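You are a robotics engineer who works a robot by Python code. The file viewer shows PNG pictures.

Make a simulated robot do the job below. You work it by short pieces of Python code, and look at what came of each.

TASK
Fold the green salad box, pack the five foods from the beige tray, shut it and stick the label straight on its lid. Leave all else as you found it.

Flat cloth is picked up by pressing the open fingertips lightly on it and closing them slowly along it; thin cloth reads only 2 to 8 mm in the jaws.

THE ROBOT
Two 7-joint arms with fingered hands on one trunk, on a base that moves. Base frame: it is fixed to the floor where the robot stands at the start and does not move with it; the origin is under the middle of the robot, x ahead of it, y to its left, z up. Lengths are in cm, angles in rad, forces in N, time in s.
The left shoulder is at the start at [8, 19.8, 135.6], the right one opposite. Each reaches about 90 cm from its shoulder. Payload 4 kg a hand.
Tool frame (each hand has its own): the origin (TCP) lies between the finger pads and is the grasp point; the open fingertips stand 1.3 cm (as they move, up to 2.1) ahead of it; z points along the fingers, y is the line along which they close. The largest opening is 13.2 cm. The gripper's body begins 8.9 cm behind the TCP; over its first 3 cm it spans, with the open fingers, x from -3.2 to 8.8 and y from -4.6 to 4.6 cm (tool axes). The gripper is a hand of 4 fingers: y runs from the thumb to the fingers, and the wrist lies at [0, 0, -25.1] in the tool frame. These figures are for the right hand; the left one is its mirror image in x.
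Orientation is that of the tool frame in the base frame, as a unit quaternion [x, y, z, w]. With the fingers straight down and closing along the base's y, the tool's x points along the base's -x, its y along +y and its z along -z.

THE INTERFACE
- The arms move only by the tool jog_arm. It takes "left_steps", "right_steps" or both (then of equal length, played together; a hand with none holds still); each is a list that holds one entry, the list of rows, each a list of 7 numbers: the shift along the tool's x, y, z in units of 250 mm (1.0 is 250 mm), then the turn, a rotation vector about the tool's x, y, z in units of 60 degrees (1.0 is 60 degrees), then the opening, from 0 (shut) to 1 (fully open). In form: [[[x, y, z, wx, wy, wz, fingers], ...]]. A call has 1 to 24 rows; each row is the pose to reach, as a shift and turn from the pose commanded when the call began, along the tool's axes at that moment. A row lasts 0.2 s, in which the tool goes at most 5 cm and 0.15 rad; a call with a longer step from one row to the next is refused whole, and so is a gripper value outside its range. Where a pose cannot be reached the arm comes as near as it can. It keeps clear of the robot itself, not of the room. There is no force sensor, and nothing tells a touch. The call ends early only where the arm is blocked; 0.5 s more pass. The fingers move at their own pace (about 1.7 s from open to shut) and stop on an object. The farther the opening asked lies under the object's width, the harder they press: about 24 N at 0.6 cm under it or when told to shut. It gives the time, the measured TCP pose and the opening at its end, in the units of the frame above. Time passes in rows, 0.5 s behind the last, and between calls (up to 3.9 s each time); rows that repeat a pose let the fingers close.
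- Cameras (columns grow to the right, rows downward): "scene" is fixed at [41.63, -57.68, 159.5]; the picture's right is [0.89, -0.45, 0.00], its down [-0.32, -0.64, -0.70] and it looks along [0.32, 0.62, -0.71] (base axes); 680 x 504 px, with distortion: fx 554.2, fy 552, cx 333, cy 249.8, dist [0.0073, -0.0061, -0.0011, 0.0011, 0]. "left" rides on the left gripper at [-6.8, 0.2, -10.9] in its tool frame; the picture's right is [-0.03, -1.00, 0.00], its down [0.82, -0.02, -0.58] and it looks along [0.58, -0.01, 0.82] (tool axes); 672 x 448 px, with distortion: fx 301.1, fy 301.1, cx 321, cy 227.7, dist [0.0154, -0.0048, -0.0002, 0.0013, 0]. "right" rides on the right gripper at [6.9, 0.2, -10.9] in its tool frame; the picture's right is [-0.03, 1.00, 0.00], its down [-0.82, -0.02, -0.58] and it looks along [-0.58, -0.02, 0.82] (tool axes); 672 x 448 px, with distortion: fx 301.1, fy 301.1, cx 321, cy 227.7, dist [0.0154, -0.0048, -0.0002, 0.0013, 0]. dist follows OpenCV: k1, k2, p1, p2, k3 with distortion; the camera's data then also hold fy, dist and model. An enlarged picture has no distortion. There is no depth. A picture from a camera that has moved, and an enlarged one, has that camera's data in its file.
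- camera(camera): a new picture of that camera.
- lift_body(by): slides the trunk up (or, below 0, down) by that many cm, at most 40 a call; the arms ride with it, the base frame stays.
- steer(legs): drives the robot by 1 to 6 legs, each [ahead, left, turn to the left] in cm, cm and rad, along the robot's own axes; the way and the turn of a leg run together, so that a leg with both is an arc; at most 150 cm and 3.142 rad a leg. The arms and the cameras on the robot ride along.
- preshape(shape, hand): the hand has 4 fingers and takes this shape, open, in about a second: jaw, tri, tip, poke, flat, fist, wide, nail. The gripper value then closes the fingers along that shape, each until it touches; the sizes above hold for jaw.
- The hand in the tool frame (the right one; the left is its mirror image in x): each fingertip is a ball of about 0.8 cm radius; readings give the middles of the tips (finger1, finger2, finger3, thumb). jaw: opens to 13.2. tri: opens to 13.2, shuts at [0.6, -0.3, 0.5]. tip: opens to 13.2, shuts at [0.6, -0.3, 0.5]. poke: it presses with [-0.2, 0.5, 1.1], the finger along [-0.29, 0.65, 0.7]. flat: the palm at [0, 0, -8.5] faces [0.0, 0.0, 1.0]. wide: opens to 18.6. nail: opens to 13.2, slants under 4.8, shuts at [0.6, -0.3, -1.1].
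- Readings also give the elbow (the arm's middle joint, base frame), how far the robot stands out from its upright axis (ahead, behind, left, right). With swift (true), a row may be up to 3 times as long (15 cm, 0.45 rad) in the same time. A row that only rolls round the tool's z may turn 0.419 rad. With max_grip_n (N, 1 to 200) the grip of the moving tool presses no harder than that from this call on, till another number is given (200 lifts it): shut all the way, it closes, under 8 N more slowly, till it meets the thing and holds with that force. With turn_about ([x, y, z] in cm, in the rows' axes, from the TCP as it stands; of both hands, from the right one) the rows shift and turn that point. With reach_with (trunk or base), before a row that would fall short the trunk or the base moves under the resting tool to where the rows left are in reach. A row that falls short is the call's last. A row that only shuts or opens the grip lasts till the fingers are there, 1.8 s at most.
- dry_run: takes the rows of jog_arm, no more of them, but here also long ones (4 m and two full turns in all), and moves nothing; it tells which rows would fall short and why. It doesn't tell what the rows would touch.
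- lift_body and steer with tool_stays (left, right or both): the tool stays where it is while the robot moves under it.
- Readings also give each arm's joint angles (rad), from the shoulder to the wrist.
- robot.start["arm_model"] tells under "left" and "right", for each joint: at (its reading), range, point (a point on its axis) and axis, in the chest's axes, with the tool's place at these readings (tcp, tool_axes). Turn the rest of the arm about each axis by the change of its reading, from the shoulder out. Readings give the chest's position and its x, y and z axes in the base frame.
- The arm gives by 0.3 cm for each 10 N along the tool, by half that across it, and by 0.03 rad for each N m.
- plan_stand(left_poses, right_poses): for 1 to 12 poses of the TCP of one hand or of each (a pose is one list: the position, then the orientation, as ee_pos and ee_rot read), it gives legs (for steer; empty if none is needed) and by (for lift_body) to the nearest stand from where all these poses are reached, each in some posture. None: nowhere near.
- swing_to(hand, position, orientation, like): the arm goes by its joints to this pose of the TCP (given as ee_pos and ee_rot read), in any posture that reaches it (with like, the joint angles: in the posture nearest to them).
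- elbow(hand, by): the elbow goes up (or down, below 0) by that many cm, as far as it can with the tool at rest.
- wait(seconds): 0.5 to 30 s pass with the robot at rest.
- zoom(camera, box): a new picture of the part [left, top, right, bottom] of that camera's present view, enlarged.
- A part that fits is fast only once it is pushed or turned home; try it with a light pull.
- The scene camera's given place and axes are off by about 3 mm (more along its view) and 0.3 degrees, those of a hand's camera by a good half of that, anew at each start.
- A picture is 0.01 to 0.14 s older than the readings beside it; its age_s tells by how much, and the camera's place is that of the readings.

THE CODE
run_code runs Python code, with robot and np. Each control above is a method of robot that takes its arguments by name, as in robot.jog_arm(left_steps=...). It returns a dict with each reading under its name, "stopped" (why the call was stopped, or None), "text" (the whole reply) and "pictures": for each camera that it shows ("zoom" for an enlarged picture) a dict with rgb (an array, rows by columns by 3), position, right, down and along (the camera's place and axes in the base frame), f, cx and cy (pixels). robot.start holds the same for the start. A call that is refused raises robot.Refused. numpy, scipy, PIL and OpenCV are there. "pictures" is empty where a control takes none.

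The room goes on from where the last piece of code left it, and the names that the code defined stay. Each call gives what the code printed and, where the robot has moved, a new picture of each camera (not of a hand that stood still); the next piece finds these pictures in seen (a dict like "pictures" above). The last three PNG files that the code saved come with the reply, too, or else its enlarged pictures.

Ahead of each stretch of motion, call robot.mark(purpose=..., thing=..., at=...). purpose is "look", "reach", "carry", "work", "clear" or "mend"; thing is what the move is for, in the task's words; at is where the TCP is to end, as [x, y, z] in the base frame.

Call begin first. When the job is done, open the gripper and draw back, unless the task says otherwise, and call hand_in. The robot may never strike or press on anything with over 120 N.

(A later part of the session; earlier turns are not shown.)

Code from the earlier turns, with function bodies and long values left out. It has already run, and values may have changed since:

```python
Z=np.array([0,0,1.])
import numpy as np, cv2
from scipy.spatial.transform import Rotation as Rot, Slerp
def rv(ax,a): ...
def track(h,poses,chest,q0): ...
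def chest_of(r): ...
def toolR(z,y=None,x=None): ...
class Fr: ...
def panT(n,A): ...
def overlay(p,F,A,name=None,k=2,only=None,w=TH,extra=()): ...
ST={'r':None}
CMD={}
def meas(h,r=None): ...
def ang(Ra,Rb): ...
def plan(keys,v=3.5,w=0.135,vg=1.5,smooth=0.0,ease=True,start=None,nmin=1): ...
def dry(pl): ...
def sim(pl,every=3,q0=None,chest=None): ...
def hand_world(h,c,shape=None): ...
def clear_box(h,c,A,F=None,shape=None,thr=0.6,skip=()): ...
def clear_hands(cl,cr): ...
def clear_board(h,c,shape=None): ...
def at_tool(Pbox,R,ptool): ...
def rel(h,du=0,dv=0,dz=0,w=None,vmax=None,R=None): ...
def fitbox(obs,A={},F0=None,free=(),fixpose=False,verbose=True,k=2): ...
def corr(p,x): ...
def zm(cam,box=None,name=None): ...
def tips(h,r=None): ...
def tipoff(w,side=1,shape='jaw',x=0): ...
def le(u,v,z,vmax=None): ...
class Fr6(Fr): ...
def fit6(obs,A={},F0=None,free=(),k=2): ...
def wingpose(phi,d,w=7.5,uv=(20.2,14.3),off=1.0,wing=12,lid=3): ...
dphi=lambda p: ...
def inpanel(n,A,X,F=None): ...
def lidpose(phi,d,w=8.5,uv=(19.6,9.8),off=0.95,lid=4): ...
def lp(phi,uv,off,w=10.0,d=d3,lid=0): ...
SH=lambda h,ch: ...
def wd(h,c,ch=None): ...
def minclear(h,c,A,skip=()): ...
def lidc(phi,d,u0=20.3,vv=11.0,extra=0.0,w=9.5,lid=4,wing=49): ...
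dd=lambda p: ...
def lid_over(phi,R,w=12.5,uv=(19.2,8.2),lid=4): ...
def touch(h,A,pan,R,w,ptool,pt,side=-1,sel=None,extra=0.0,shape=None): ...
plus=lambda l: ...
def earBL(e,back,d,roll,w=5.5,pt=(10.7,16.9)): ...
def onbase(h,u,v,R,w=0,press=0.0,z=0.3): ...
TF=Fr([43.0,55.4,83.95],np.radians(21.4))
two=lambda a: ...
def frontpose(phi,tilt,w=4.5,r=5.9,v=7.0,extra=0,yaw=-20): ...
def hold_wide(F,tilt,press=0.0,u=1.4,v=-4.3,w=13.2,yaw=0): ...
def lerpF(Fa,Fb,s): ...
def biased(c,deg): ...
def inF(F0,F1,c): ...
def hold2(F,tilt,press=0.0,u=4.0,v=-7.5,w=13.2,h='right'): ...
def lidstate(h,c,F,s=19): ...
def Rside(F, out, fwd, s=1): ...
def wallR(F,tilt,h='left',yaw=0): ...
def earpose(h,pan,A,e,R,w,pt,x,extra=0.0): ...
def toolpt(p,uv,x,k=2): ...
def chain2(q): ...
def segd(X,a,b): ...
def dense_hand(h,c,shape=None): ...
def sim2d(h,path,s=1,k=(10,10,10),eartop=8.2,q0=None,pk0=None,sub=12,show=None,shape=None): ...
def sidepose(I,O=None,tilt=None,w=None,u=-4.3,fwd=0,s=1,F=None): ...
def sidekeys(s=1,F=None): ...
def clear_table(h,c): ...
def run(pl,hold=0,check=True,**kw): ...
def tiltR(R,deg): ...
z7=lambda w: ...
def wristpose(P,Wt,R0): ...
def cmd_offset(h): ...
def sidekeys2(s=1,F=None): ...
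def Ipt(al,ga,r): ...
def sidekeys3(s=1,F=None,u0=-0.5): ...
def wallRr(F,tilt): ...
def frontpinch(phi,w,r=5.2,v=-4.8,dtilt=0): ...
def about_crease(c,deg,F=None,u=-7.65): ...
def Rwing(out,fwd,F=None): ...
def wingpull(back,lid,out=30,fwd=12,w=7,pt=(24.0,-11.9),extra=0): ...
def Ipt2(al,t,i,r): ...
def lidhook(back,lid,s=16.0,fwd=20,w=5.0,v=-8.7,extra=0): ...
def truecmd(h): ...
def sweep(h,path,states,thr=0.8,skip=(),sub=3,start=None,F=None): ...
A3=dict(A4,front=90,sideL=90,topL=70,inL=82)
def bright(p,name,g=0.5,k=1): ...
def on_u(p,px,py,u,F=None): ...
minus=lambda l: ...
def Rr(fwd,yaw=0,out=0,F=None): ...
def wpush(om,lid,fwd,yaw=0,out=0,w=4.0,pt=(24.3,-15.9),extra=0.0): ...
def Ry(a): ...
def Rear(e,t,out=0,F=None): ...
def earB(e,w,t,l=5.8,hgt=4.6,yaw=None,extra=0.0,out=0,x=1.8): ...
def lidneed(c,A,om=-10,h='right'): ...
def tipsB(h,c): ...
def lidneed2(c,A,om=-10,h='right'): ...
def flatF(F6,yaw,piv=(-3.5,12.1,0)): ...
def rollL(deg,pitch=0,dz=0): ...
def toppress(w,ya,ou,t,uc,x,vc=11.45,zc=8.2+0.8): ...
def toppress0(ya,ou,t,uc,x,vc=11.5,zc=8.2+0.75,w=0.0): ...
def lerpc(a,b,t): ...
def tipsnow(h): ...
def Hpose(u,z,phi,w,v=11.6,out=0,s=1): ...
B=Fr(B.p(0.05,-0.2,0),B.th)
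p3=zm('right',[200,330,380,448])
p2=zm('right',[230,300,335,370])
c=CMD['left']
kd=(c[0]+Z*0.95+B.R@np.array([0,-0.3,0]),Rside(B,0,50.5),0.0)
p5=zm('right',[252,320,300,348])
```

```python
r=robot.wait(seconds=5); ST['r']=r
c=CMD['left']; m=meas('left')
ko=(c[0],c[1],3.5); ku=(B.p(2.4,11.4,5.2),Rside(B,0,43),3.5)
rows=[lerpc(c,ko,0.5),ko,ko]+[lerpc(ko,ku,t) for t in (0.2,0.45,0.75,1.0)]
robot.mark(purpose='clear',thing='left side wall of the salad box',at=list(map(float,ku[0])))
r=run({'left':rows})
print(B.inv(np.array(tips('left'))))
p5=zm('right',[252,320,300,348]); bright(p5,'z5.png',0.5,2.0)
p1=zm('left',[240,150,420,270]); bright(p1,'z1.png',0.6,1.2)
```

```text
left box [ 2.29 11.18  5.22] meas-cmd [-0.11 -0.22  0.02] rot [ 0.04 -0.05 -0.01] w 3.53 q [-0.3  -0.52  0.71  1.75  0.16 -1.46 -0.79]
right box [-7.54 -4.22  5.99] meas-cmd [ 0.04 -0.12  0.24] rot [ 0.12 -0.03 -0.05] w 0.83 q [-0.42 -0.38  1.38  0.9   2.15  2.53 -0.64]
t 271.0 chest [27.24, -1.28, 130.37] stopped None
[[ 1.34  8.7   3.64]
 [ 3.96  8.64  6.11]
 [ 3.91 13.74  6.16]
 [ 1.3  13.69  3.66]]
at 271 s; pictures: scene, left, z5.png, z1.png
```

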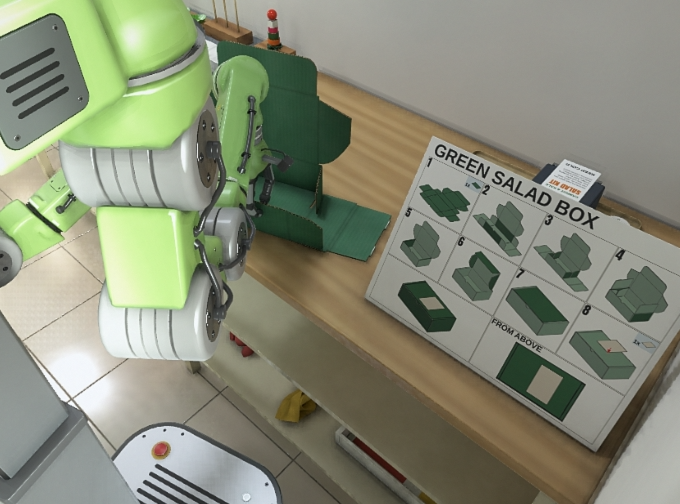

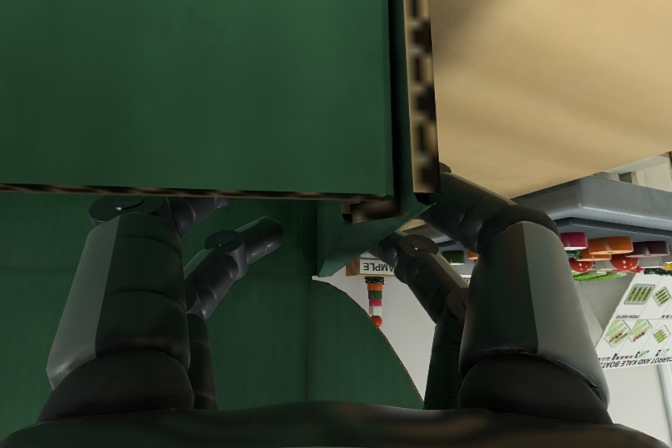

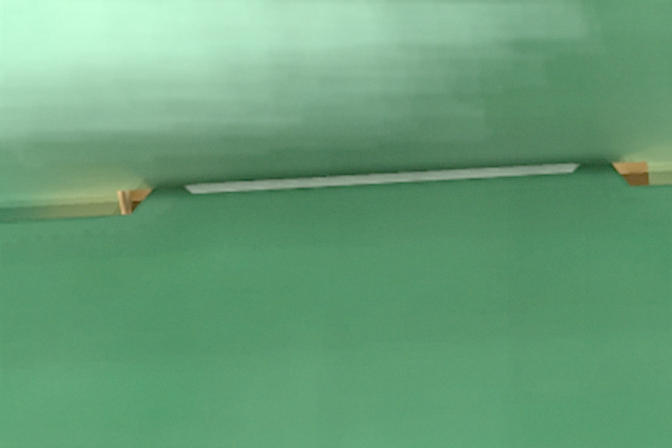

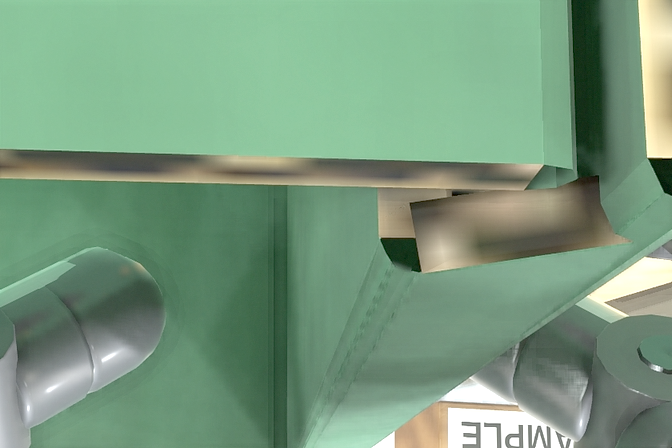

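```python
A3.update(topL=82,inL=98,front=90,back=88,lid=-2,wingR=0,earBR=72,earFR=0)
pz=zm('scene',[180,10,410,270]); overlay(pz,B,A3,'o2.png'); pl_=zm('left'); pr_=zm('right'); overlay(pr_,B,A3,'o1.png')
def Fab(a,b,hd): P=TF.p(a,b,0); return Fr([P[0],P[1],83.95],np.radians(hd))
print(TF.inv(B.o),np.degrees(B.th),TF.inv(np.array(ST['r']['chest position'])))
def fpose(F,I,out,w,u,fwd=0,side=1,x=0):
    # right flap: put the tip (side: +1 inner pair, -1 outer pair; x: which finger) at I=(|v|,z), u
    R=Rside(F,out,fwd,-1); return (F.p(u,-I[0],I[1])-R@tipoff(w,side,'jaw',x),R,w)
print(B.R.T@Rside(B,20,0,-1), B.R.T@Rear(90,0,20))
def flapkeys(F,u0=0.5,o=20):
    k=[fpose(F,(29.7,1.3),o,11,u0,side=-1),fpose(F,(26.4,1.5),o,11,u0,side=-1)]
    for (al,ga,r_,ou,w) in [(18,4,6.1,o,10),(36,9,5.9,o,9),(55,15,5.7,o,7.5),(75,22,5.6,o-2,6),(90,33,5.6,18,5),(91,58,5.4,18,4),(91,84,5.0,18,3.5)]:
        I=Ipt(al,ga,r_)
        if al<50: I=I+0.9*(50-al)/50*np.array([np.sin(np.radians(al)),-np.cos(np.radians(al))])
        k.append(fpose(F,I,ou,w,u0,side=-1))
    k.append(fpose(F,Ipt(91,82,5.8),16,2.0,u0))
    k.append(fpose(F,Ipt(91,84,5.7),15,6.3,u0))
    k.append(fpose(F,Ipt(91,100,5.6),16,6.1,u0,fwd=2))
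    k.append(fpose(F,Ipt(91,118,5.5),15,5.4,u0-1.2,fwd=8,x=1.8))
    k.append(fpose(F,Ipt(90,140,5.3),10,4.0,u0-0.6,fwd=20,x=1.8))
    k.append(fpose(F,Ipt(90,160,5.2),4,2.8,u0+0.2,fwd=34,x=1.8))
    k.append((F.p(2.8,-11.5,4.2),Rside(F,0,43,-1),0.0))
    k.append((F.p(2.8,-11.6,1.8),Rside(F,0,49,-1),0.0))
    return k
for c in flapkeys(B): print(B.inv(c[0]),c[2],tipsB('right',c).round(1).tolist())
```

```text
[ 13.01 -32.91   0.  ] 39.73654827193639 [-35.35 -47.02  46.42]
[[-1.    0.    0.  ]
 [ 0.    0.94  0.34]
 [ 0.    0.34 -0.94]] [[-1.   -0.    0.  ]
 [-0.    0.94  0.34]
 [-0.    0.34 -0.94]]
[  0.5  -23.95   3.92] 11 [[-1.3, -17.9, 5.6], [-1.3, -29.7, 1.3], [2.3, -17.9, 5.6], [2.3, -29.7, 1.3]]
[  0.5  -20.65   4.12] 11 [[-1.3, -14.6, 5.8], [-1.3, -26.4, 1.5], [2.3, -14.6, 5.8], [2.3, -26.4, 1.5]]
[  0.5  -20.82   6.03] 10 [[-1.3, -15.2, 7.5], [-1.3, -26.1, 3.6], [2.3, -15.2, 7.5], [2.3, -26.1, 3.6]]
[  0.5  -18.9   10.62] 9 [[-1.3, -13.7, 12.0], [-1.3, -23.7, 8.3], [2.3, -13.7, 12.0], [2.3, -23.7, 8.3]]
[  0.5  -15.47  14.01] 7.5 [[-1.3, -11.0, 15.1], [-1.3, -19.6, 12.0], [2.3, -11.0, 15.1], [2.3, -19.6, 12.0]]
[  0.5  -10.89  15.46] 6 [[-1.3, -7.1, 16.2], [-1.3, -14.3, 13.8], [2.3, -7.1, 16.2], [2.3, -14.3, 13.8]]
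[ 0.5  -6.66 15.08] 5 [[-1.3, -3.4, 15.6], [-1.3, -9.6, 13.6], [2.3, -3.4, 15.6], [2.3, -9.6, 13.6]]
[ 0.5  -4.98 13.25] 4 [[-1.3, -2.2, 13.6], [-1.3, -7.5, 11.9], [2.3, -2.2, 13.6], [2.3, -7.5, 11.9]]
[ 0.5  -4.35 10.88] 3.5 [[-1.3, -1.8, 11.2], [-1.3, -6.6, 9.6], [2.3, -1.8, 11.2], [2.3, -6.6, 9.6]]
[ 0.5  -7.75  9.87] 2.0 [[-1.3, -5.9, 9.9], [-1.3, -9.3, 8.9], [2.3, -5.9, 9.9], [2.3, -9.3, 8.9]]
[ 0.5  -9.86  9.14] 6.3 [[-1.3, -5.9, 9.7], [-1.3, -13.5, 7.6], [2.3, -5.9, 9.7], [2.3, -13.5, 7.6]]
[ 0.48 -9.62  7.45] 6.1 [[-1.3, -5.8, 8.0], [-1.3, -13.2, 5.9], [2.3, -5.8, 8.1], [2.3, -13.2, 6.0]]
[ 1.01 -9.7   6.07] 5.4 [[-0.7, -6.1, 6.3], [-0.7, -12.9, 4.4], [2.9, -6.3, 6.7], [2.9, -13.0, 4.9]]
[  1.42 -10.3    5.13] 4.0 [[-0.1, -7.4, 4.5], [-0.1, -12.9, 3.6], [3.3, -7.6, 5.8], [3.3, -13.1, 4.8]]
[  1.91 -11.08   4.59] 2.8 [[0.7, -8.8, 3.3], [0.7, -13.2, 3.0], [3.7, -8.9, 5.3], [3.7, -13.3, 5.0]]
[  2.8 -11.5   4.2] 0.0 [[1.8, -10.7, 2.6], [1.8, -12.3, 2.6], [4.5, -10.7, 5.1], [4.5, -12.3, 5.1]]
[  2.8 -11.6   1.8] 0.0 [[2.0, -10.8, 0.1], [2.0, -12.4, 0.1], [4.4, -10.8, 2.8], [4.4, -12.4, 2.8]]
at 271 s; pictures: o2.png, o1.png
```

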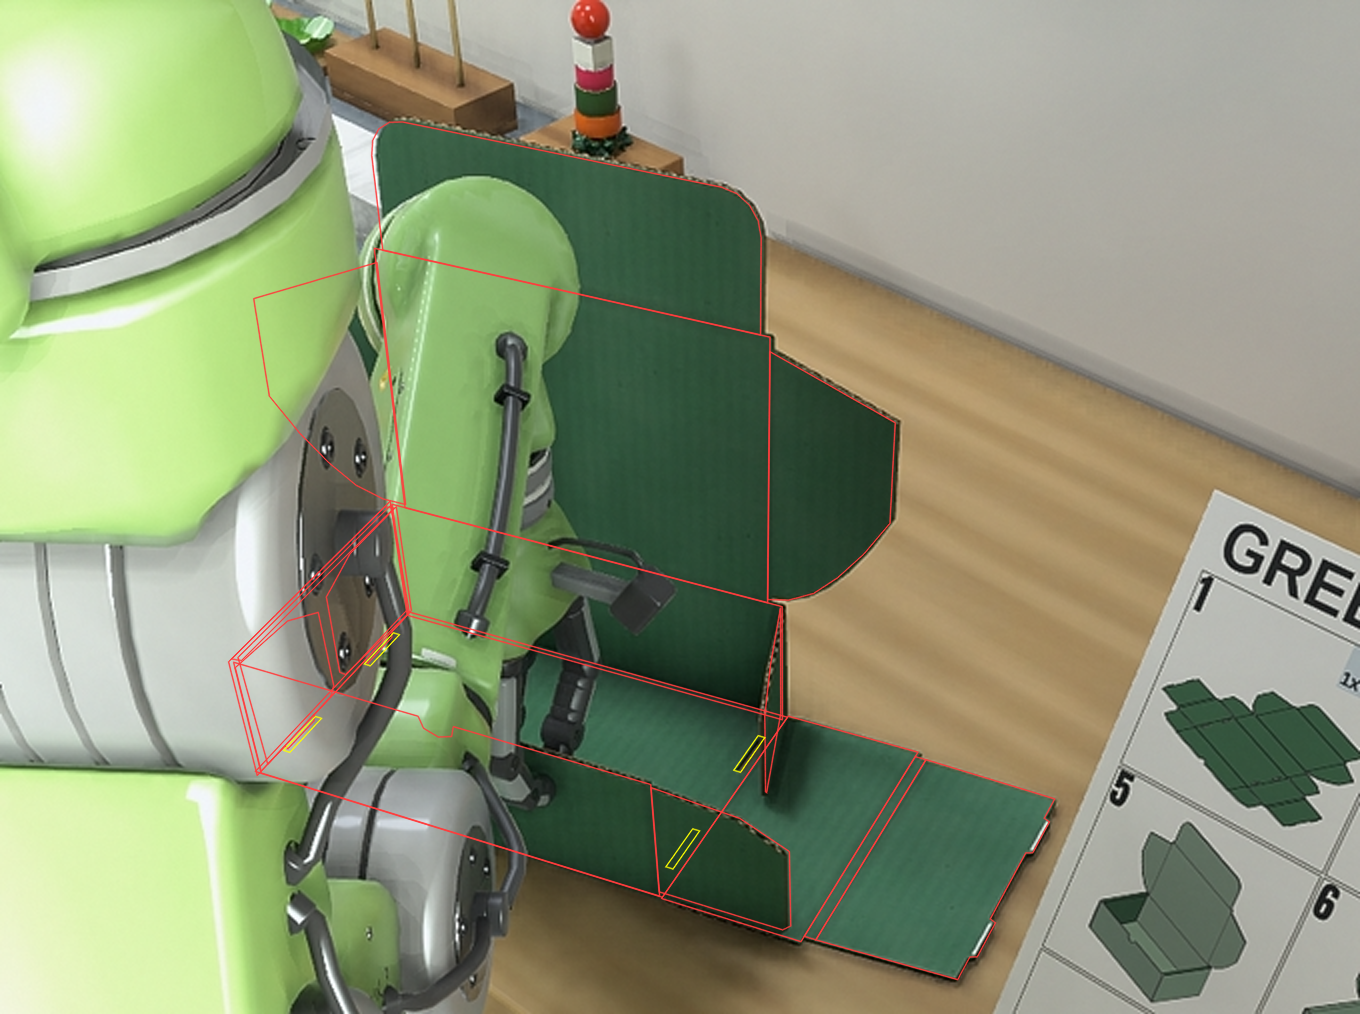

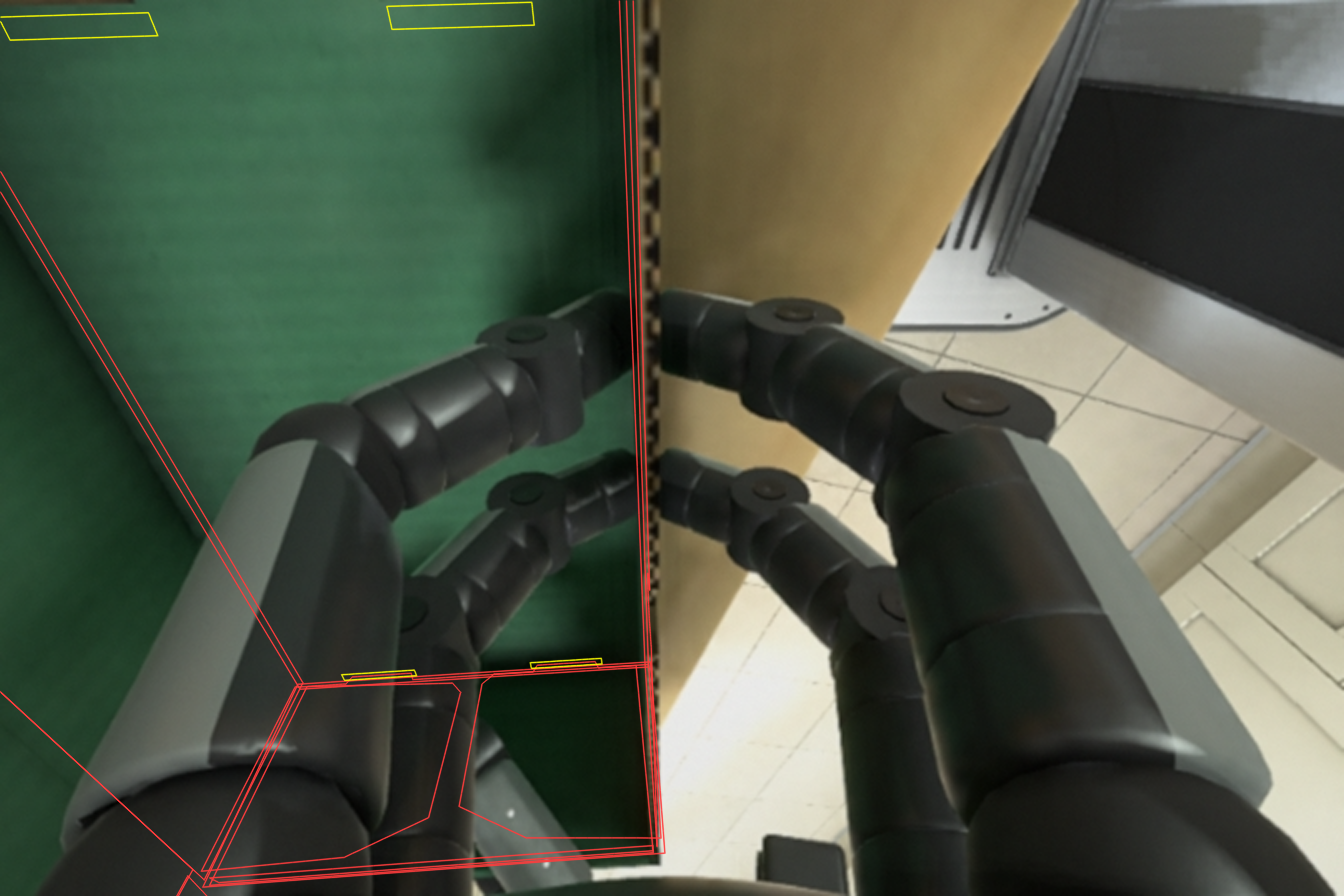

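```python
ch=chest_of(ST['r']); qR=np.array(ST['r']['right_joint angles']); qL=np.array(ST['r']['left_joint angles'])
def dense(keys,start):
    out=[];prev=start
    for k in keys:
        n=int(max(np.linalg.norm(k[0]-prev[0])/3,Rot.from_matrix(prev[1].T@k[1]).magnitude()/0.15))+1
        out+=[lerpc(prev,k,(i+1)/n) for i in range(n)]; prev=k
    return out
def trk(h,keys,q0,start,chest=None):
    d=dense(keys,start); tr=track(h,[(c[0],c[1]) for c in d],chest or ch,q0); Q=np.array([t[0] for t in tr])
    return max(t[1] for t in tr),max(t[2] for t in tr),Q
def lpinch(F,v=7.0,t=0,w=0.0,r=5.4,out=0,u=-7.65):
    R=F.R@rv([1,0,0],-np.radians(out))@toolR([np.sin(np.radians(t)),0,-np.cos(np.radians(t))],x=[0,-1,0])
    return (F.p(u,v,0.15+r)-R@np.array([0,0,0.5]),R,w)
print('left camera at',B.inv(lpinch(B)[0]+lpinch(B)[1]@np.array([-6.8,0,-10.9])))
for a,b,hd in [(14,-22,39),(14,-24,25),(15,-26,15),(16,-27,5),(16,-28,-5)]:
    F=Fab(a,b,hd); fk_=flapkeys(F)
    pre=[(F.p(-7.65,-4.3,6),Rr(0,F=F),0),(F.p(0,-14,6),Rr(0,F=F),3),(F.p(0,-22,12),Rside(F,15,0,-1),10)]
    e,er,Q=trk('right',pre+fk_,qR,CMD['right'])
    eL,erL,QL=trk('left',[(B.p(-5,9,11),Rside(B,0,15),3),lpinch(F,t=6)],qL,CMD['left'])
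    print((a,b,hd),'R err %.2f %.3f'%(e,er),'q5max %.2f q6 %.2f..%.2f q7max %.2f q1 %.2f..%.2f'%(Q[:,4].max(),Q[:,5].min(),Q[:,5].max(),Q[:,6].max(),Q[:,0].min(),Q[:,0].max()),'wd',round(min(wd('right',c) for c in fk_)),round(max(wd('right',c) for c in fk_)),'board',min(clear_board('right',c) for c in fk_),
          '| L err %.2f'%eL,QL[-1].round(2),round(wd('left',lpinch(F,t=6))),'hands',min(clear_hands(lpinch(F,t=6),c) for c in fk_))
```

```text
left camera at [-7.65 13.8  16.95]
(14, -22, 39) R err 0.00 0.000 q5max 2.65 q6 1.22..2.61 q7max 1.82 q1 -0.60..0.03 wd 45 52 board (7.6, 'wrist') | L err 0.00 [-0.05 -0.38  1.05  1.39  1.02 -2.56 -2.02] 39 hands (4.8, 'palm', 'prox+')
(14, -24, 25) R err 0.00 0.000 q5max 2.63 q6 1.43..2.67 q7max 2.07 q1 -0.65..0.07 wd 43 49 board (5.7, 'wrist') | L err 0.00 [-0.03 -0.31  1.01  1.36  1.05 -2.56 -2.27] 40 hands (4.8, 'palm', 'prox+')
(15, -26, 15) R err 0.00 0.000 q5max 2.61 q6 1.60..2.69 q7max 2.17 q1 -0.69..0.10 wd 39 47 board (6.9, 'wrist') | L err 0.00 [-0.05 -0.21  0.96  1.3   1.06 -2.55 -2.43] 42 hands (4.8, 'palm', 'prox+')
(16, -27, 5) R err 0.00 0.000 q5max 2.60 q6 1.79..2.68 q7max 2.25 q1 -0.73..0.07 wd 35 46 board (8.0, 'prox-') | L err 0.00 [-0.05 -0.09  0.88  1.24  1.07 -2.53 -2.6 ] 45 hands (4.8, 'palm', 'prox+')
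(16, -28, -5) R err 0.00 0.000 q5max 2.59 q6 2.00..2.66 q7max 2.31 q1 -0.79..-0.01 wd 32 47 board (10.6, 'mid-') | L err 0.00 [-0.06 -0.    0.82  1.21  1.08 -2.54 -2.77] 46 hands (4.8, 'palm', 'prox+')
at 271 s; pictures: none, as the robot has not moved
```

```python
Fn=Fab(14.5,-23.5,32.0); print(B.inv(Fn.o))
cR=CMD['right']; cRu=(cR[0]+Z*0.25,cR[1],0.0); cL=CMD['left']
N=16
def smooth01(t): t=np.clip(t,0,1); return t*t*(3-2*t)
Fs=[lerpF(B,Fn,smooth01((i+1-3)/8)) for i in range(N)]
Rrows=[inF(B,F_,cRu) for F_ in Fs]
lp=lpinch(Fn,v=7.0,t=5,w=3.2)
lk=[(B.p(1.5,11.5,10.8),Rside(B,0,34),4.0,2.0),(B.p(-5.0,14.0,11.5),lerpc((0,Rside(B,0,30),0),(0,lp[1],0),0.5)[1],3.6),(lp[0]+Z*4.2,lp[1],3.2),lp+(2.2,)]
Lrows=plan({'left':lk},v=3,w=0.145)['left']; print(len(Lrows))
N=len(Lrows); Fs=[lerpF(B,Fn,smooth01((i+1-3)/8)) for i in range(N)]; Rrows=[inF(B,F_,cRu) for F_ in Fs]
for a_,b_,F_ in zip(Lrows,Rrows,Fs): print(F_.inv(a_[0]),clear_box('left',a_,A3,F_,thr=0.9),clear_hands(a_,b_))
pl={'left':Lrows,'right':Rrows}; sim(pl,every=5); print(dry(pl).split('\n')[0])
```

```text
[4.38 8.46 0.  ]
18
[ 2.24 11.42  6.18] {'sideL': (0.88, 'cam')} (5.5, 'wrist', 'wrist')
[ 1.93 11.45  8.14] {} (4.5, 'wrist', 'wrist')
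[ 1.61 11.49 10.1 ] {} (3.9, 'wrist', 'wrist')
[ 0.57 11.4  10.87] {} (4.3, 'wrist', 'wrist')
[-1.15 10.82 10.99] {} (4.7, 'wrist', 'wrist')
[-3.09  9.77 11.1 ] {} (3.9, 'prox+', 'palm')
[-5.11  8.42 11.21] {} (2.7, 'prox+', 'palm')
[-7.06  6.98 11.33] {} (1.5, 'prox+', 'palm')
[-8.85  5.68 11.44] {} (1.4, 'prox+', 'palm')
[-9.68  4.89 11.4 ] {} (1.4, 'mid+', 'prox+')
[-9.46  4.9  11.19] {} (1.6, 'mid+', 'prox+')
[-9.08  5.36 10.99] {} (1.3, 'wrist', 'wrist')
[-8.69  5.82 10.78] {} (0.9, 'wrist', 'wrist')
[-8.3   6.28 10.57] {} (0.3, 'wrist', 'wrist')
[-7.92  6.74 10.37] {} (-0.3, 'wrist', 'wrist')
[-7.69  7.    9.32] {} (-0.9, 'wrist', 'wrist')
[-7.69  7.    7.14] {} (-1.3, 'wrist', 'wrist')
[-7.69  7.    6.05] {} (-1.3, 'wrist', 'wrist')
left 18 rows; max err 0.00 cm 0.000 rad
   0 [-0.28 -0.51  0.74  1.75  0.22 -1.54 -0.8 ] 0.00 elbow [-42.  21.  16.]
   5 [-0.17 -0.53  0.99  1.73  0.69 -2.1  -1.02] 0.00 elbow [-39.  21.  19.]
   10 [-0.07 -0.55  1.18  1.55  1.06 -2.5  -1.5 ] 0.00 elbow [-37.  20.  21.]
   15 [-0.06 -0.37  1.22  1.24  1.12 -2.67 -2.04] 0.00 elbow [-33.  20.  22.]
   17 [-0.06 -0.35  1.1   1.29  1.01 -2.53 -2.15] 0.00 elbow [-33.  20.  21.]
right 18 rows; max err 0.00 cm 0.000 rad
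   0 [-0.42 -0.37  1.38  0.89  2.15  2.53 -0.64] 0.00 elbow [-34. -15.  25.]
   5 [-0.48 -0.25  1.31  0.83  2.18  2.51 -0.52] 0.00 elbow [-33. -13.  25.]
   10 [-0.58  0.03  1.12  0.7   2.25  2.43 -0.26] 0.00 elbow [-29. -10.  26.]
   15 [-0.58  0.02  1.15  0.67  2.26  2.41 -0.25] 0.00 elbow [-29. -10.  26.]
   17 [-0.58  0.02  1.16  0.66  2.26  2.4  -0.25] 0.00 elbow [-29. -10.  27.]
every row is in reach
at 271 s; pictures: scene
```

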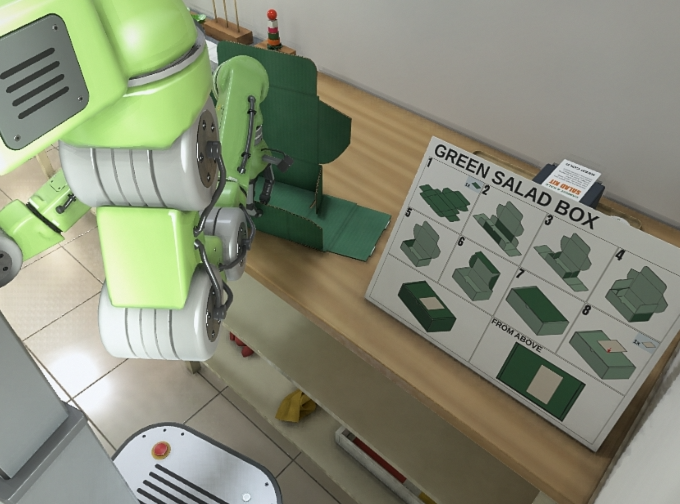

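```python
def earsym(F,e,vt,zt=5.2,uc=0.0):
    A=dict(A3,earFR=e,earBR=e,front=90,back=90); R=Rr(0,F=F); lo,hi=0.0,13.2
    for _ in range(14):
        w=(lo+hi)/2; c=(F.p(uc,vt-1.8,zt+0.5),R,w); cb=clear_box('right',c,A,F,thr=3)
        T=panT('earFR',A); P,rad,lab=hand_world('right',c); loc=(F.inv(P)-T[1])@T[0]
        tipside=loc[[i for i,l in enumerate(lab) if l=='tip+'],2].max()
        if cb.get('earFR',(3,))[0]>0 and tipside<0: lo=w
        else: hi=w
    return (c[0],R,lo),A
for e,vt in [(120,-9.7),(140,-8.0),(155,-7.0),(168,-6.5),(172,-6.4)]:
    c,A=earsym(Fn,e,vt); print(e,Fn.inv(c[0]),round(c[2],2),clear_box('right',c,A,Fn,thr=0.7),clear_hands(lpinch(Fn,t=5),c))
def earF(F,e,w,r=5.7,zt=5.2):
    e_=np.radians(e); tp=np.array([-7.65,-11.83])+r*np.array([np.sin(e_),-np.cos(e_)])+0.97*np.array([-np.cos(e_),-np.sin(e_)])
    R=Rr(0,F=F); return (F.p(tp[0],tp[1],zt)-R@tipoff(w,1,'jaw',-1.8),R,w)
for e,w in [(0,2.6),(30,2.2),(60,2.0),(75,2.4),(90,3.0)]:
    c=earF(Fn,e,w,5.7 if e<70 else 5.4); print(e,Fn.inv(c[0]),clear_box('right',c,dict(A3,earFR=e,earBR=max(e,72)),Fn,thr=1.0),clear_board('right',c))
```

```text
120 [  0.  -11.5   5.7] 0.0 {'earFR': (-0.32, 'mid+'), 'earBR': (-0.32, 'mid-')} (8.0, 'wrist', 'wrist')
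140 [ 0.  -9.8  5.7] 1.81 {'earFR': (0.01, 'mid+'), 'earBR': (0.01, 'mid-')} (6.5, 'wrist', 'wrist')
155 [ 0.  -8.8  5.7] 5.47 {'earFR': (0.01, 'mid+'), 'earBR': (0.01, 'mid-')} (5.6, 'wrist', 'wrist')
168 [-0.  -8.3  5.7] 9.0 {'lid': (0.33, 'prox-'), 'earFR': (0.01, 'dist+'), 'earBR': (0.01, 'dist-'), 'wingR': (0.57, 'prox-')} (5.2, 'wrist', 'wrist')
172 [-0.  -8.2  5.7] 9.92 {'front': (0.61, 'mid+'), 'back': (0.61, 'mid-'), 'lid': (0.28, 'prox-'), 'earFR': (0.01, 'dist+'), 'earBR': (0.01, 'dist-'), 'wingR': (0.57, 'prox-')} (5.1, 'wrist', 'wrist')
0 [ -6.52 -19.33   5.7 ] {'earFR': (0.02, 'tip+')} (14.5, 'cam')
30 [ -3.74 -19.05   5.7 ] {'earFR': (0.02, 'tip+')} (14.9, 'cam')
60 [ -1.4  -17.32   5.7 ] {'earFR': (0.02, 'tip+'), 'earBR': (0.44, 'dist-')} (16.8, 'cam')
75 [ -0.69 -15.96   5.7 ] {'earFR': (0.02, 'tip+'), 'earBR': (-0.38, 'tip-')} (18.3, 'cam')
90 [  0.05 -14.6    5.7 ] {'earFR': (-0.13, 'mid+'), 'earBR': (-0.13, 'mid-')} (19.7, 'cam')
at 271 s; pictures: none, as the robot has not moved
```

```python
def resample(keys,counts,start):
    out=[];prev=start
    for k,n in zip(keys,counts):
        out+=[lerpc(prev,k,(i+1)/n) for i in range(n)]; prev=k
    return out
lp=lpinch(Fn,v=7.0,t=5,w=3.4,u=-7.9); lp0=lpinch(Fn,v=7.0,t=3,w=0.0)
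Rmid=lerpc((0,Rside(B,0,30),0),(0,lp[1],0),0.55)[1]
Lrows=resample([(B.p(1.7,11.6,10.8),Rside(B,0,35),4.0),(Fn.p(-7.0,11.5,12.0),Rmid,3.6),(lp[0]+Z*4.2+Fn.R[:,1]*0.8,lp[1],3.4),lp],[3,8,6,2],cL)
Fs=[lerpF(B,Fn,smooth01((i+1-3)/7)) for i in range(len(Lrows))]
Rrows=[inF(B,F_,cRu) for F_ in Fs[:10]]
e0=(Fn.p(-7.7,-19.3,5.9),Rr(0,F=Fn),2.8)
o1=(Rrows[-1][0]-Fn.R[:,0]*0.2,Rr(0,F=Fn),2.8)
Rrows+=resample([o1,lerpc(o1,e0,0.1),lerpc(o1,e0,0.85),e0,e0],[2,1,4,1,1],Rrows[-1])
print(len(Lrows),len(Rrows))
for a_,b_,F_ in zip(Lrows,Rrows,Fs): print(F_.inv(a_[0]),F_.inv(b_[0]),clear_box('left',a_,A3,F_,thr=0.9),clear_hands(a_,b_))
pl={'left':Lrows,'right':Rrows}; sim(pl,every=6); print(dry(pl).split('\n')[0])
```

```text
19 19
[ 2.17 11.47  7.07] [-7.58 -4.1   6.  ] {} (5.1, 'wrist', 'wrist')
[ 1.93 11.53  8.93] [-7.58 -4.1   6.  ] {} (4.3, 'wrist', 'wrist')
[ 1.7 11.6 10.8] [-7.58 -4.1   6.  ] {} (4.0, 'wrist', 'wrist')
[ 1.03 12.29 10.95] [-7.58 -4.1   6.  ] {} (5.2, 'wrist', 'wrist')
[-0.17 12.22 11.1 ] [-7.58 -4.1   6.  ] {} (5.7, 'wrist', 'wrist')
[-1.66 11.65 11.25] [-7.58 -4.1   6.  ] {} (5.7, 'prox+', 'palm')
[-3.21 10.84 11.4 ] [-7.58 -4.1   6.  ] {} (5.0, 'prox+', 'palm')
[-4.62 10.13 11.55] [-7.58 -4.1   6.  ] {} (4.3, 'prox+', 'palm')
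[-5.77  9.85 11.7 ] [-7.58 -4.1   6.  ] {} (4.2, 'prox+', 'palm')
[-6.51 10.41 11.85] [-7.58 -4.1   6.  ] {} (4.9, 'prox+', 'palm')
[-7.  11.5 12. ] [-7.68 -4.1   6.  ] {} (6.3, 'prox+', 'palm')
[-7.16 10.88 11.71] [-7.78 -4.1   6.  ] {} (5.3, 'wrist', 'wrist')
[-7.31 10.27 11.42] [-7.77 -5.62  5.99] {} (5.8, 'wrist', 'wrist')
[-7.47  9.65 11.12] [-7.76 -8.47  5.97] {} (7.5, 'wrist', 'wrist')
[-7.63  9.03 10.83] [ -7.74 -11.32   5.95] {} (9.1, 'wrist', 'wrist')
[-7.79  8.42 10.54] [ -7.73 -14.17   5.93] {} (10.7, 'wrist', 'wrist')
[-7.94  7.8  10.25] [ -7.71 -17.02   5.91] {} (12.3, 'wrist', 'wrist')
[-7.94  7.4   8.15] [ -7.7 -19.3   5.9] {} (13.9, 'wrist', 'wrist')
[-7.94  7.    6.05] [ -7.7 -19.3   5.9] {} (13.4, 'wrist', 'wrist')
left 19 rows; max err 0.00 cm 0.000 rad
   0 [-0.28 -0.51  0.77  1.75  0.25 -1.6  -0.78] 0.00 elbow [-42.  21.  16.]
   6 [-0.02 -0.48  1.01  1.67  0.8  -2.15 -1.21] 0.00 elbow [-38.  21.  19.]
   12 [ 0.09 -0.43  1.21  1.39  1.14 -2.56 -1.72] 0.00 elbow [-34.  21.  22.]
   18 [-0.06 -0.37  1.11  1.29  1.01 -2.52 -2.16] 0.00 elbow [-34.  20.  21.]
right 19 rows; max err 0.00 cm 0.000 rad
   0 [-0.42 -0.37  1.38  0.89  2.15  2.53 -0.64] 0.00 elbow [-34. -15.  25.]
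   6 [-0.52 -0.14  1.23  0.78  2.2   2.48 -0.41] 0.00 elbow [-31. -12.  25.]
   12 [-0.57 -0.08  1.19  0.77  2.23  2.4  -0.26] 0.00 elbow [-30. -11.  25.]
   18 [-0.29 -0.44  1.41  0.93  2.21  2.43 -0.57] 0.00 elbow [-35. -16.  25.]
every row is in reach
at 271 s; pictures: scene
```

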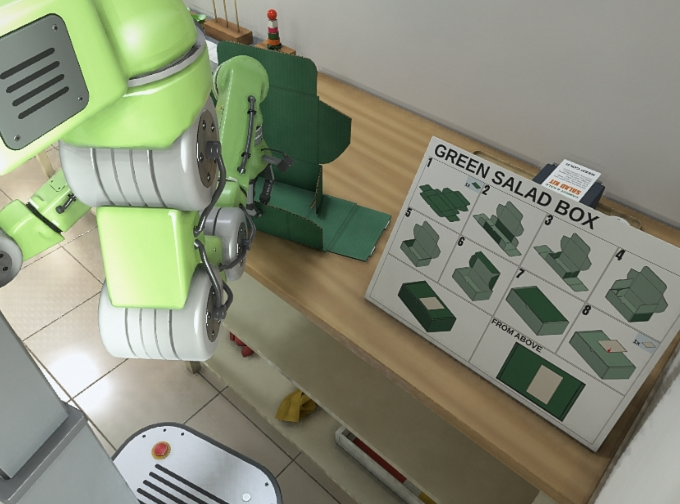

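```python
robot.mark(purpose='carry',thing='salad box: slide it left, away from the instruction board',at=list(map(float,Rrows[11][0])))
r=run({'left':Lrows[:12],'right':Rrows[:12]},hold=1)
B=Fn
pz=zm('scene',[160,10,400,260]); overlay(pz,B,A3,'o2.png'); pl_=zm('left'); overlay(pl_,B,A3,'o1.png')
```

```text
left box [-1.35 20.2  11.58] meas-cmd [-0.1  -0.01 -0.13] rot [ 0.13 -0.08  0.05] w 3.65 q [ 0.1  -0.42  1.15  1.48  1.16 -2.57 -1.59]
right box [-3.88  5.48  6.  ] meas-cmd [0.   0.03 0.  ] rot [-0.08  0.21 -0.15] w 2.67 q [-0.6  -0.02  1.09  0.83  2.19  2.46 -0.28]
t 274.1 chest [27.31, -1.06, 130.21] stopped None
at 274 s; pictures: scene, right, left, o2.png, o1.png
```

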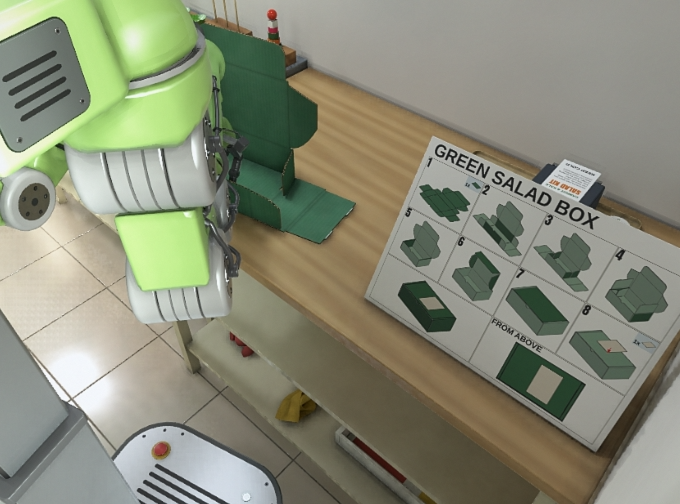

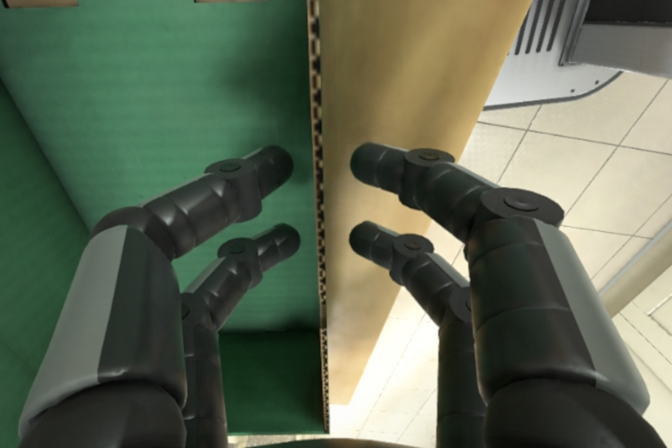

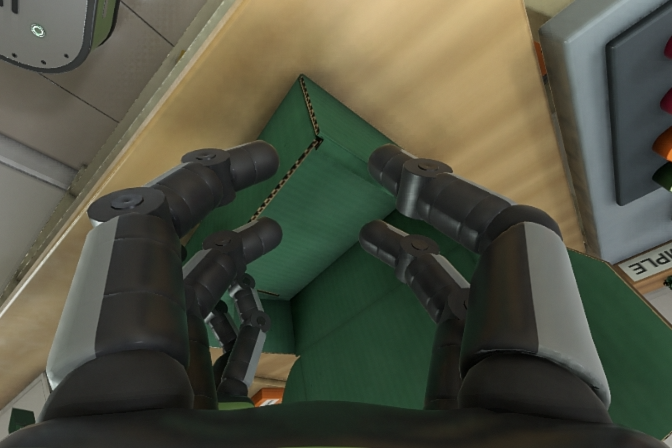

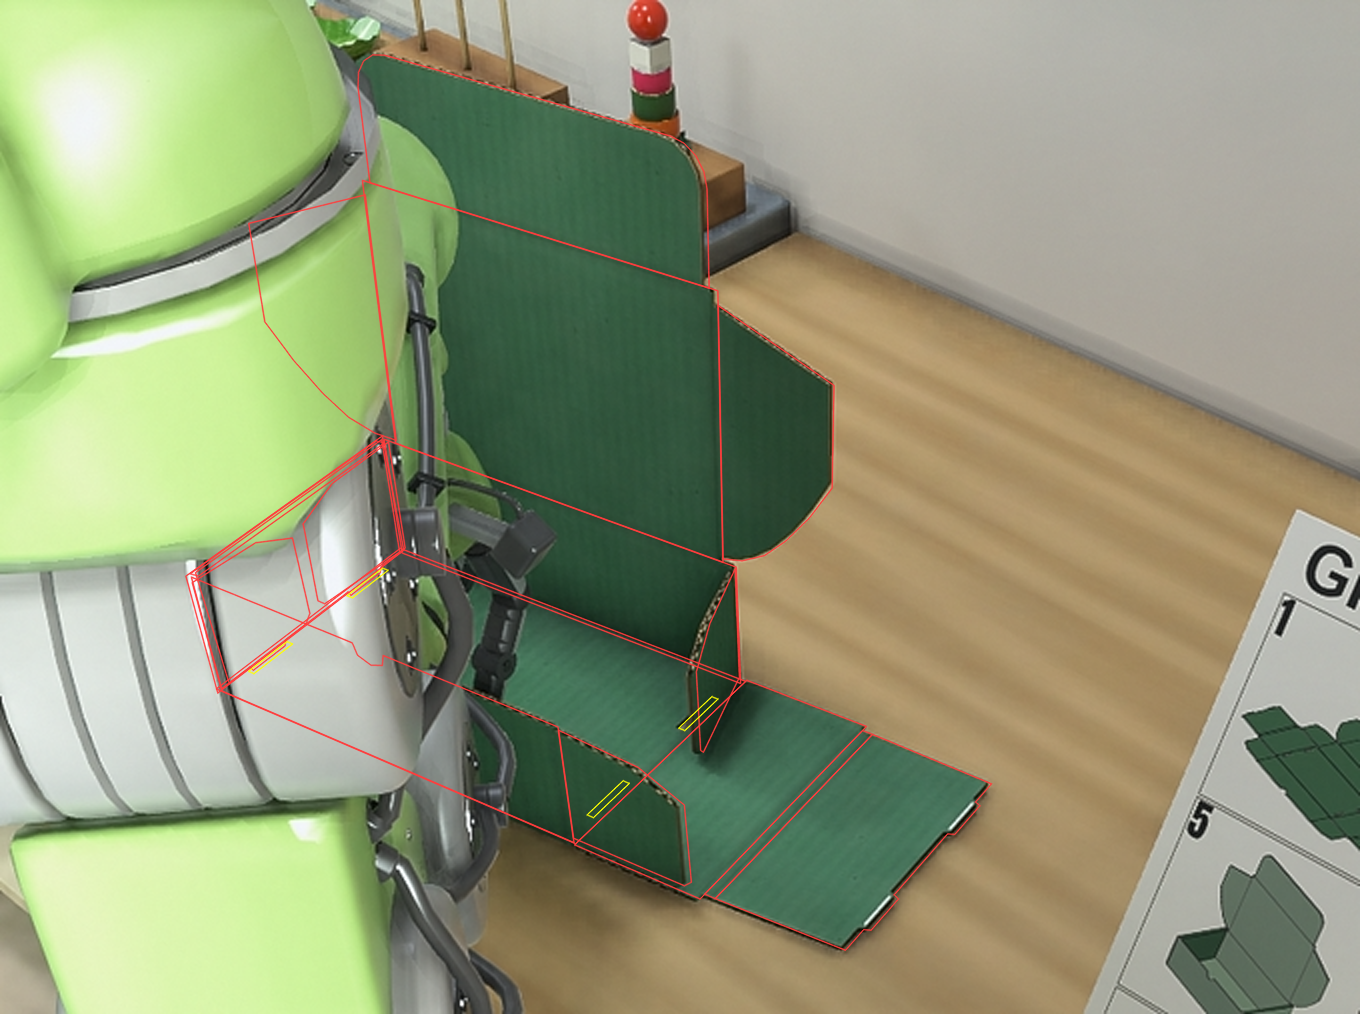

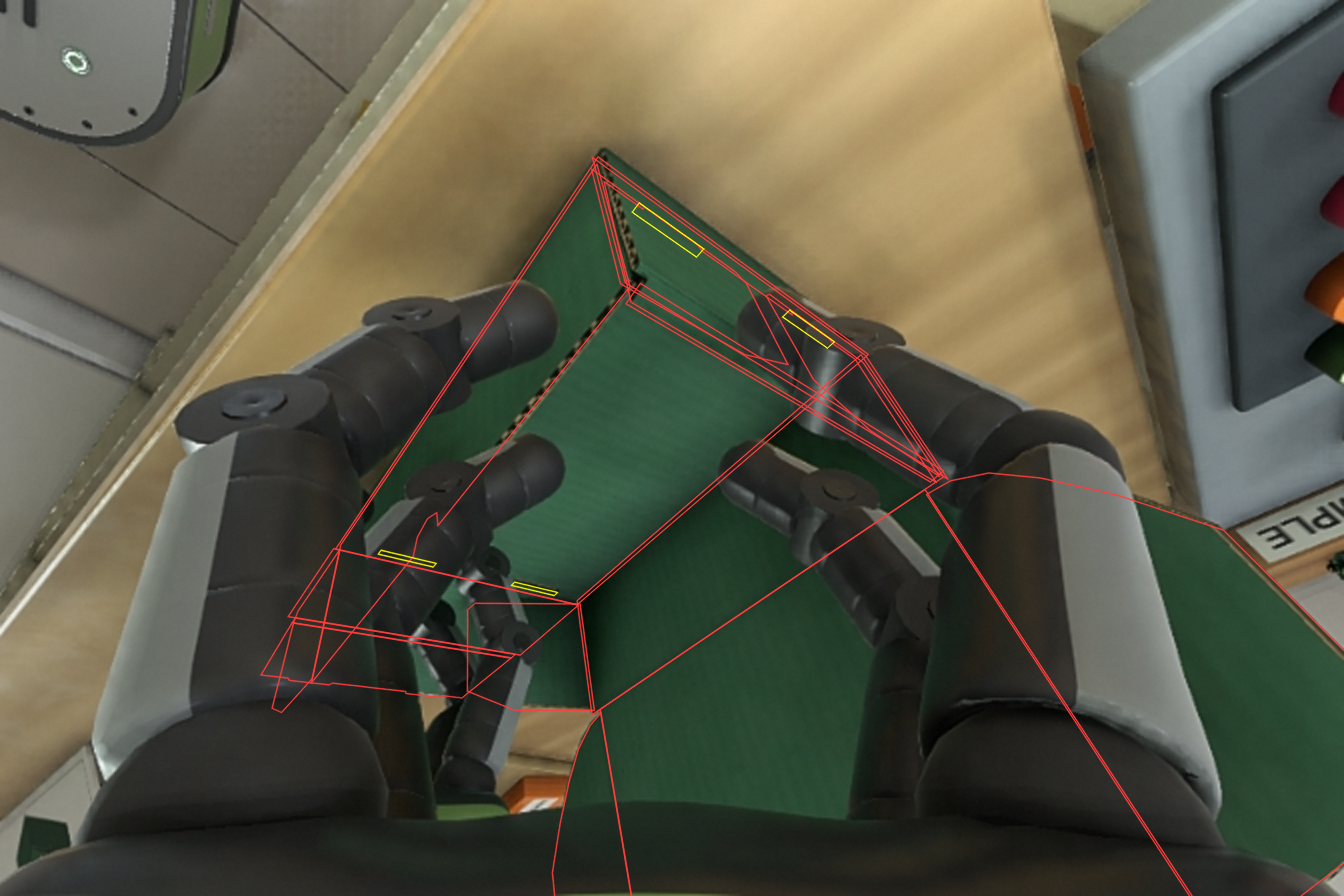

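```python
lp=lpinch(B,v=7.0,t=4,w=3.4,u=-7.7); lp0=lpinch(B,v=7.0,t=2,w=0.0); lp0=(lp0[0]-Z*0.35,lp0[1],0.0)
L2=resample([(lp[0]+Z*4.2+B.R[:,1]*0.8,lp[1],3.4),lp],[5,2],CMD['left'])
R2=resample([lerpc(CMD['right'],e0,0.12),lerpc(CMD['right'],e0,0.9),e0,e0],[1,4,1,1],CMD['right'])
robot.mark(purpose='reach',thing='right front ear of the salad box',at=list(map(float,e0[0])))
r=run({'left':L2,'right':R2})
robot.mark(purpose='reach',thing='front wall of the salad box: hold it',at=list(map(float,lp0[0])))
r=run({'left':resample([(lp[0],lp0[1],0.0),lp0],[2,2],CMD['left'])},hold=1,max_grip_n=200)
pr_=zm('right'); overlay(pr_,B,A3,'o2.png'); pl_=zm('left'); overlay(pl_,B,A3,'o1.png')
print(B.inv(np.array(tips('left'))))
```

```text
left box [-7.66  6.9   5.94] meas-cmd [ 0.07 -0.1  -0.11] rot [ 0.07  0.1  -0.21] w 3.32 q [-0.07 -0.27  0.94  1.4   1.12 -2.67 -2.04]
right box [ -7.65 -19.32   5.85] meas-cmd [ 0.05 -0.02 -0.05] rot [-0.11  0.2  -0.15] w 2.92 q [-0.28 -0.41  1.33  1.01  2.16  2.5  -0.62]
t 276.0 chest [27.3, -1.09, 130.69] stopped None
left box [-7.69  6.87  5.68] meas-cmd [-0.03 -0.13 -0.02] rot [-0.17 -0.06 -0.06] w 0.01 q [-0.06 -0.27  0.98  1.32  1.11 -2.65 -2.04]
right box [ -7.68 -19.33   5.86] meas-cmd [ 0.02 -0.03 -0.04] rot [-0.11  0.2  -0.15] w 2.92 q [-0.28 -0.4   1.29  1.04  2.15  2.51 -0.63]
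t 277.4 chest [27.27, -1.06, 130.91] stopped None
[[-8.5   8.67  5.04]
 [-8.52  5.07  4.95]
 [-6.93  5.09  5.  ]
 [-6.83  8.56  5.12]]
at 277 s; pictures: scene, right, left, o2.png, o1.png
```

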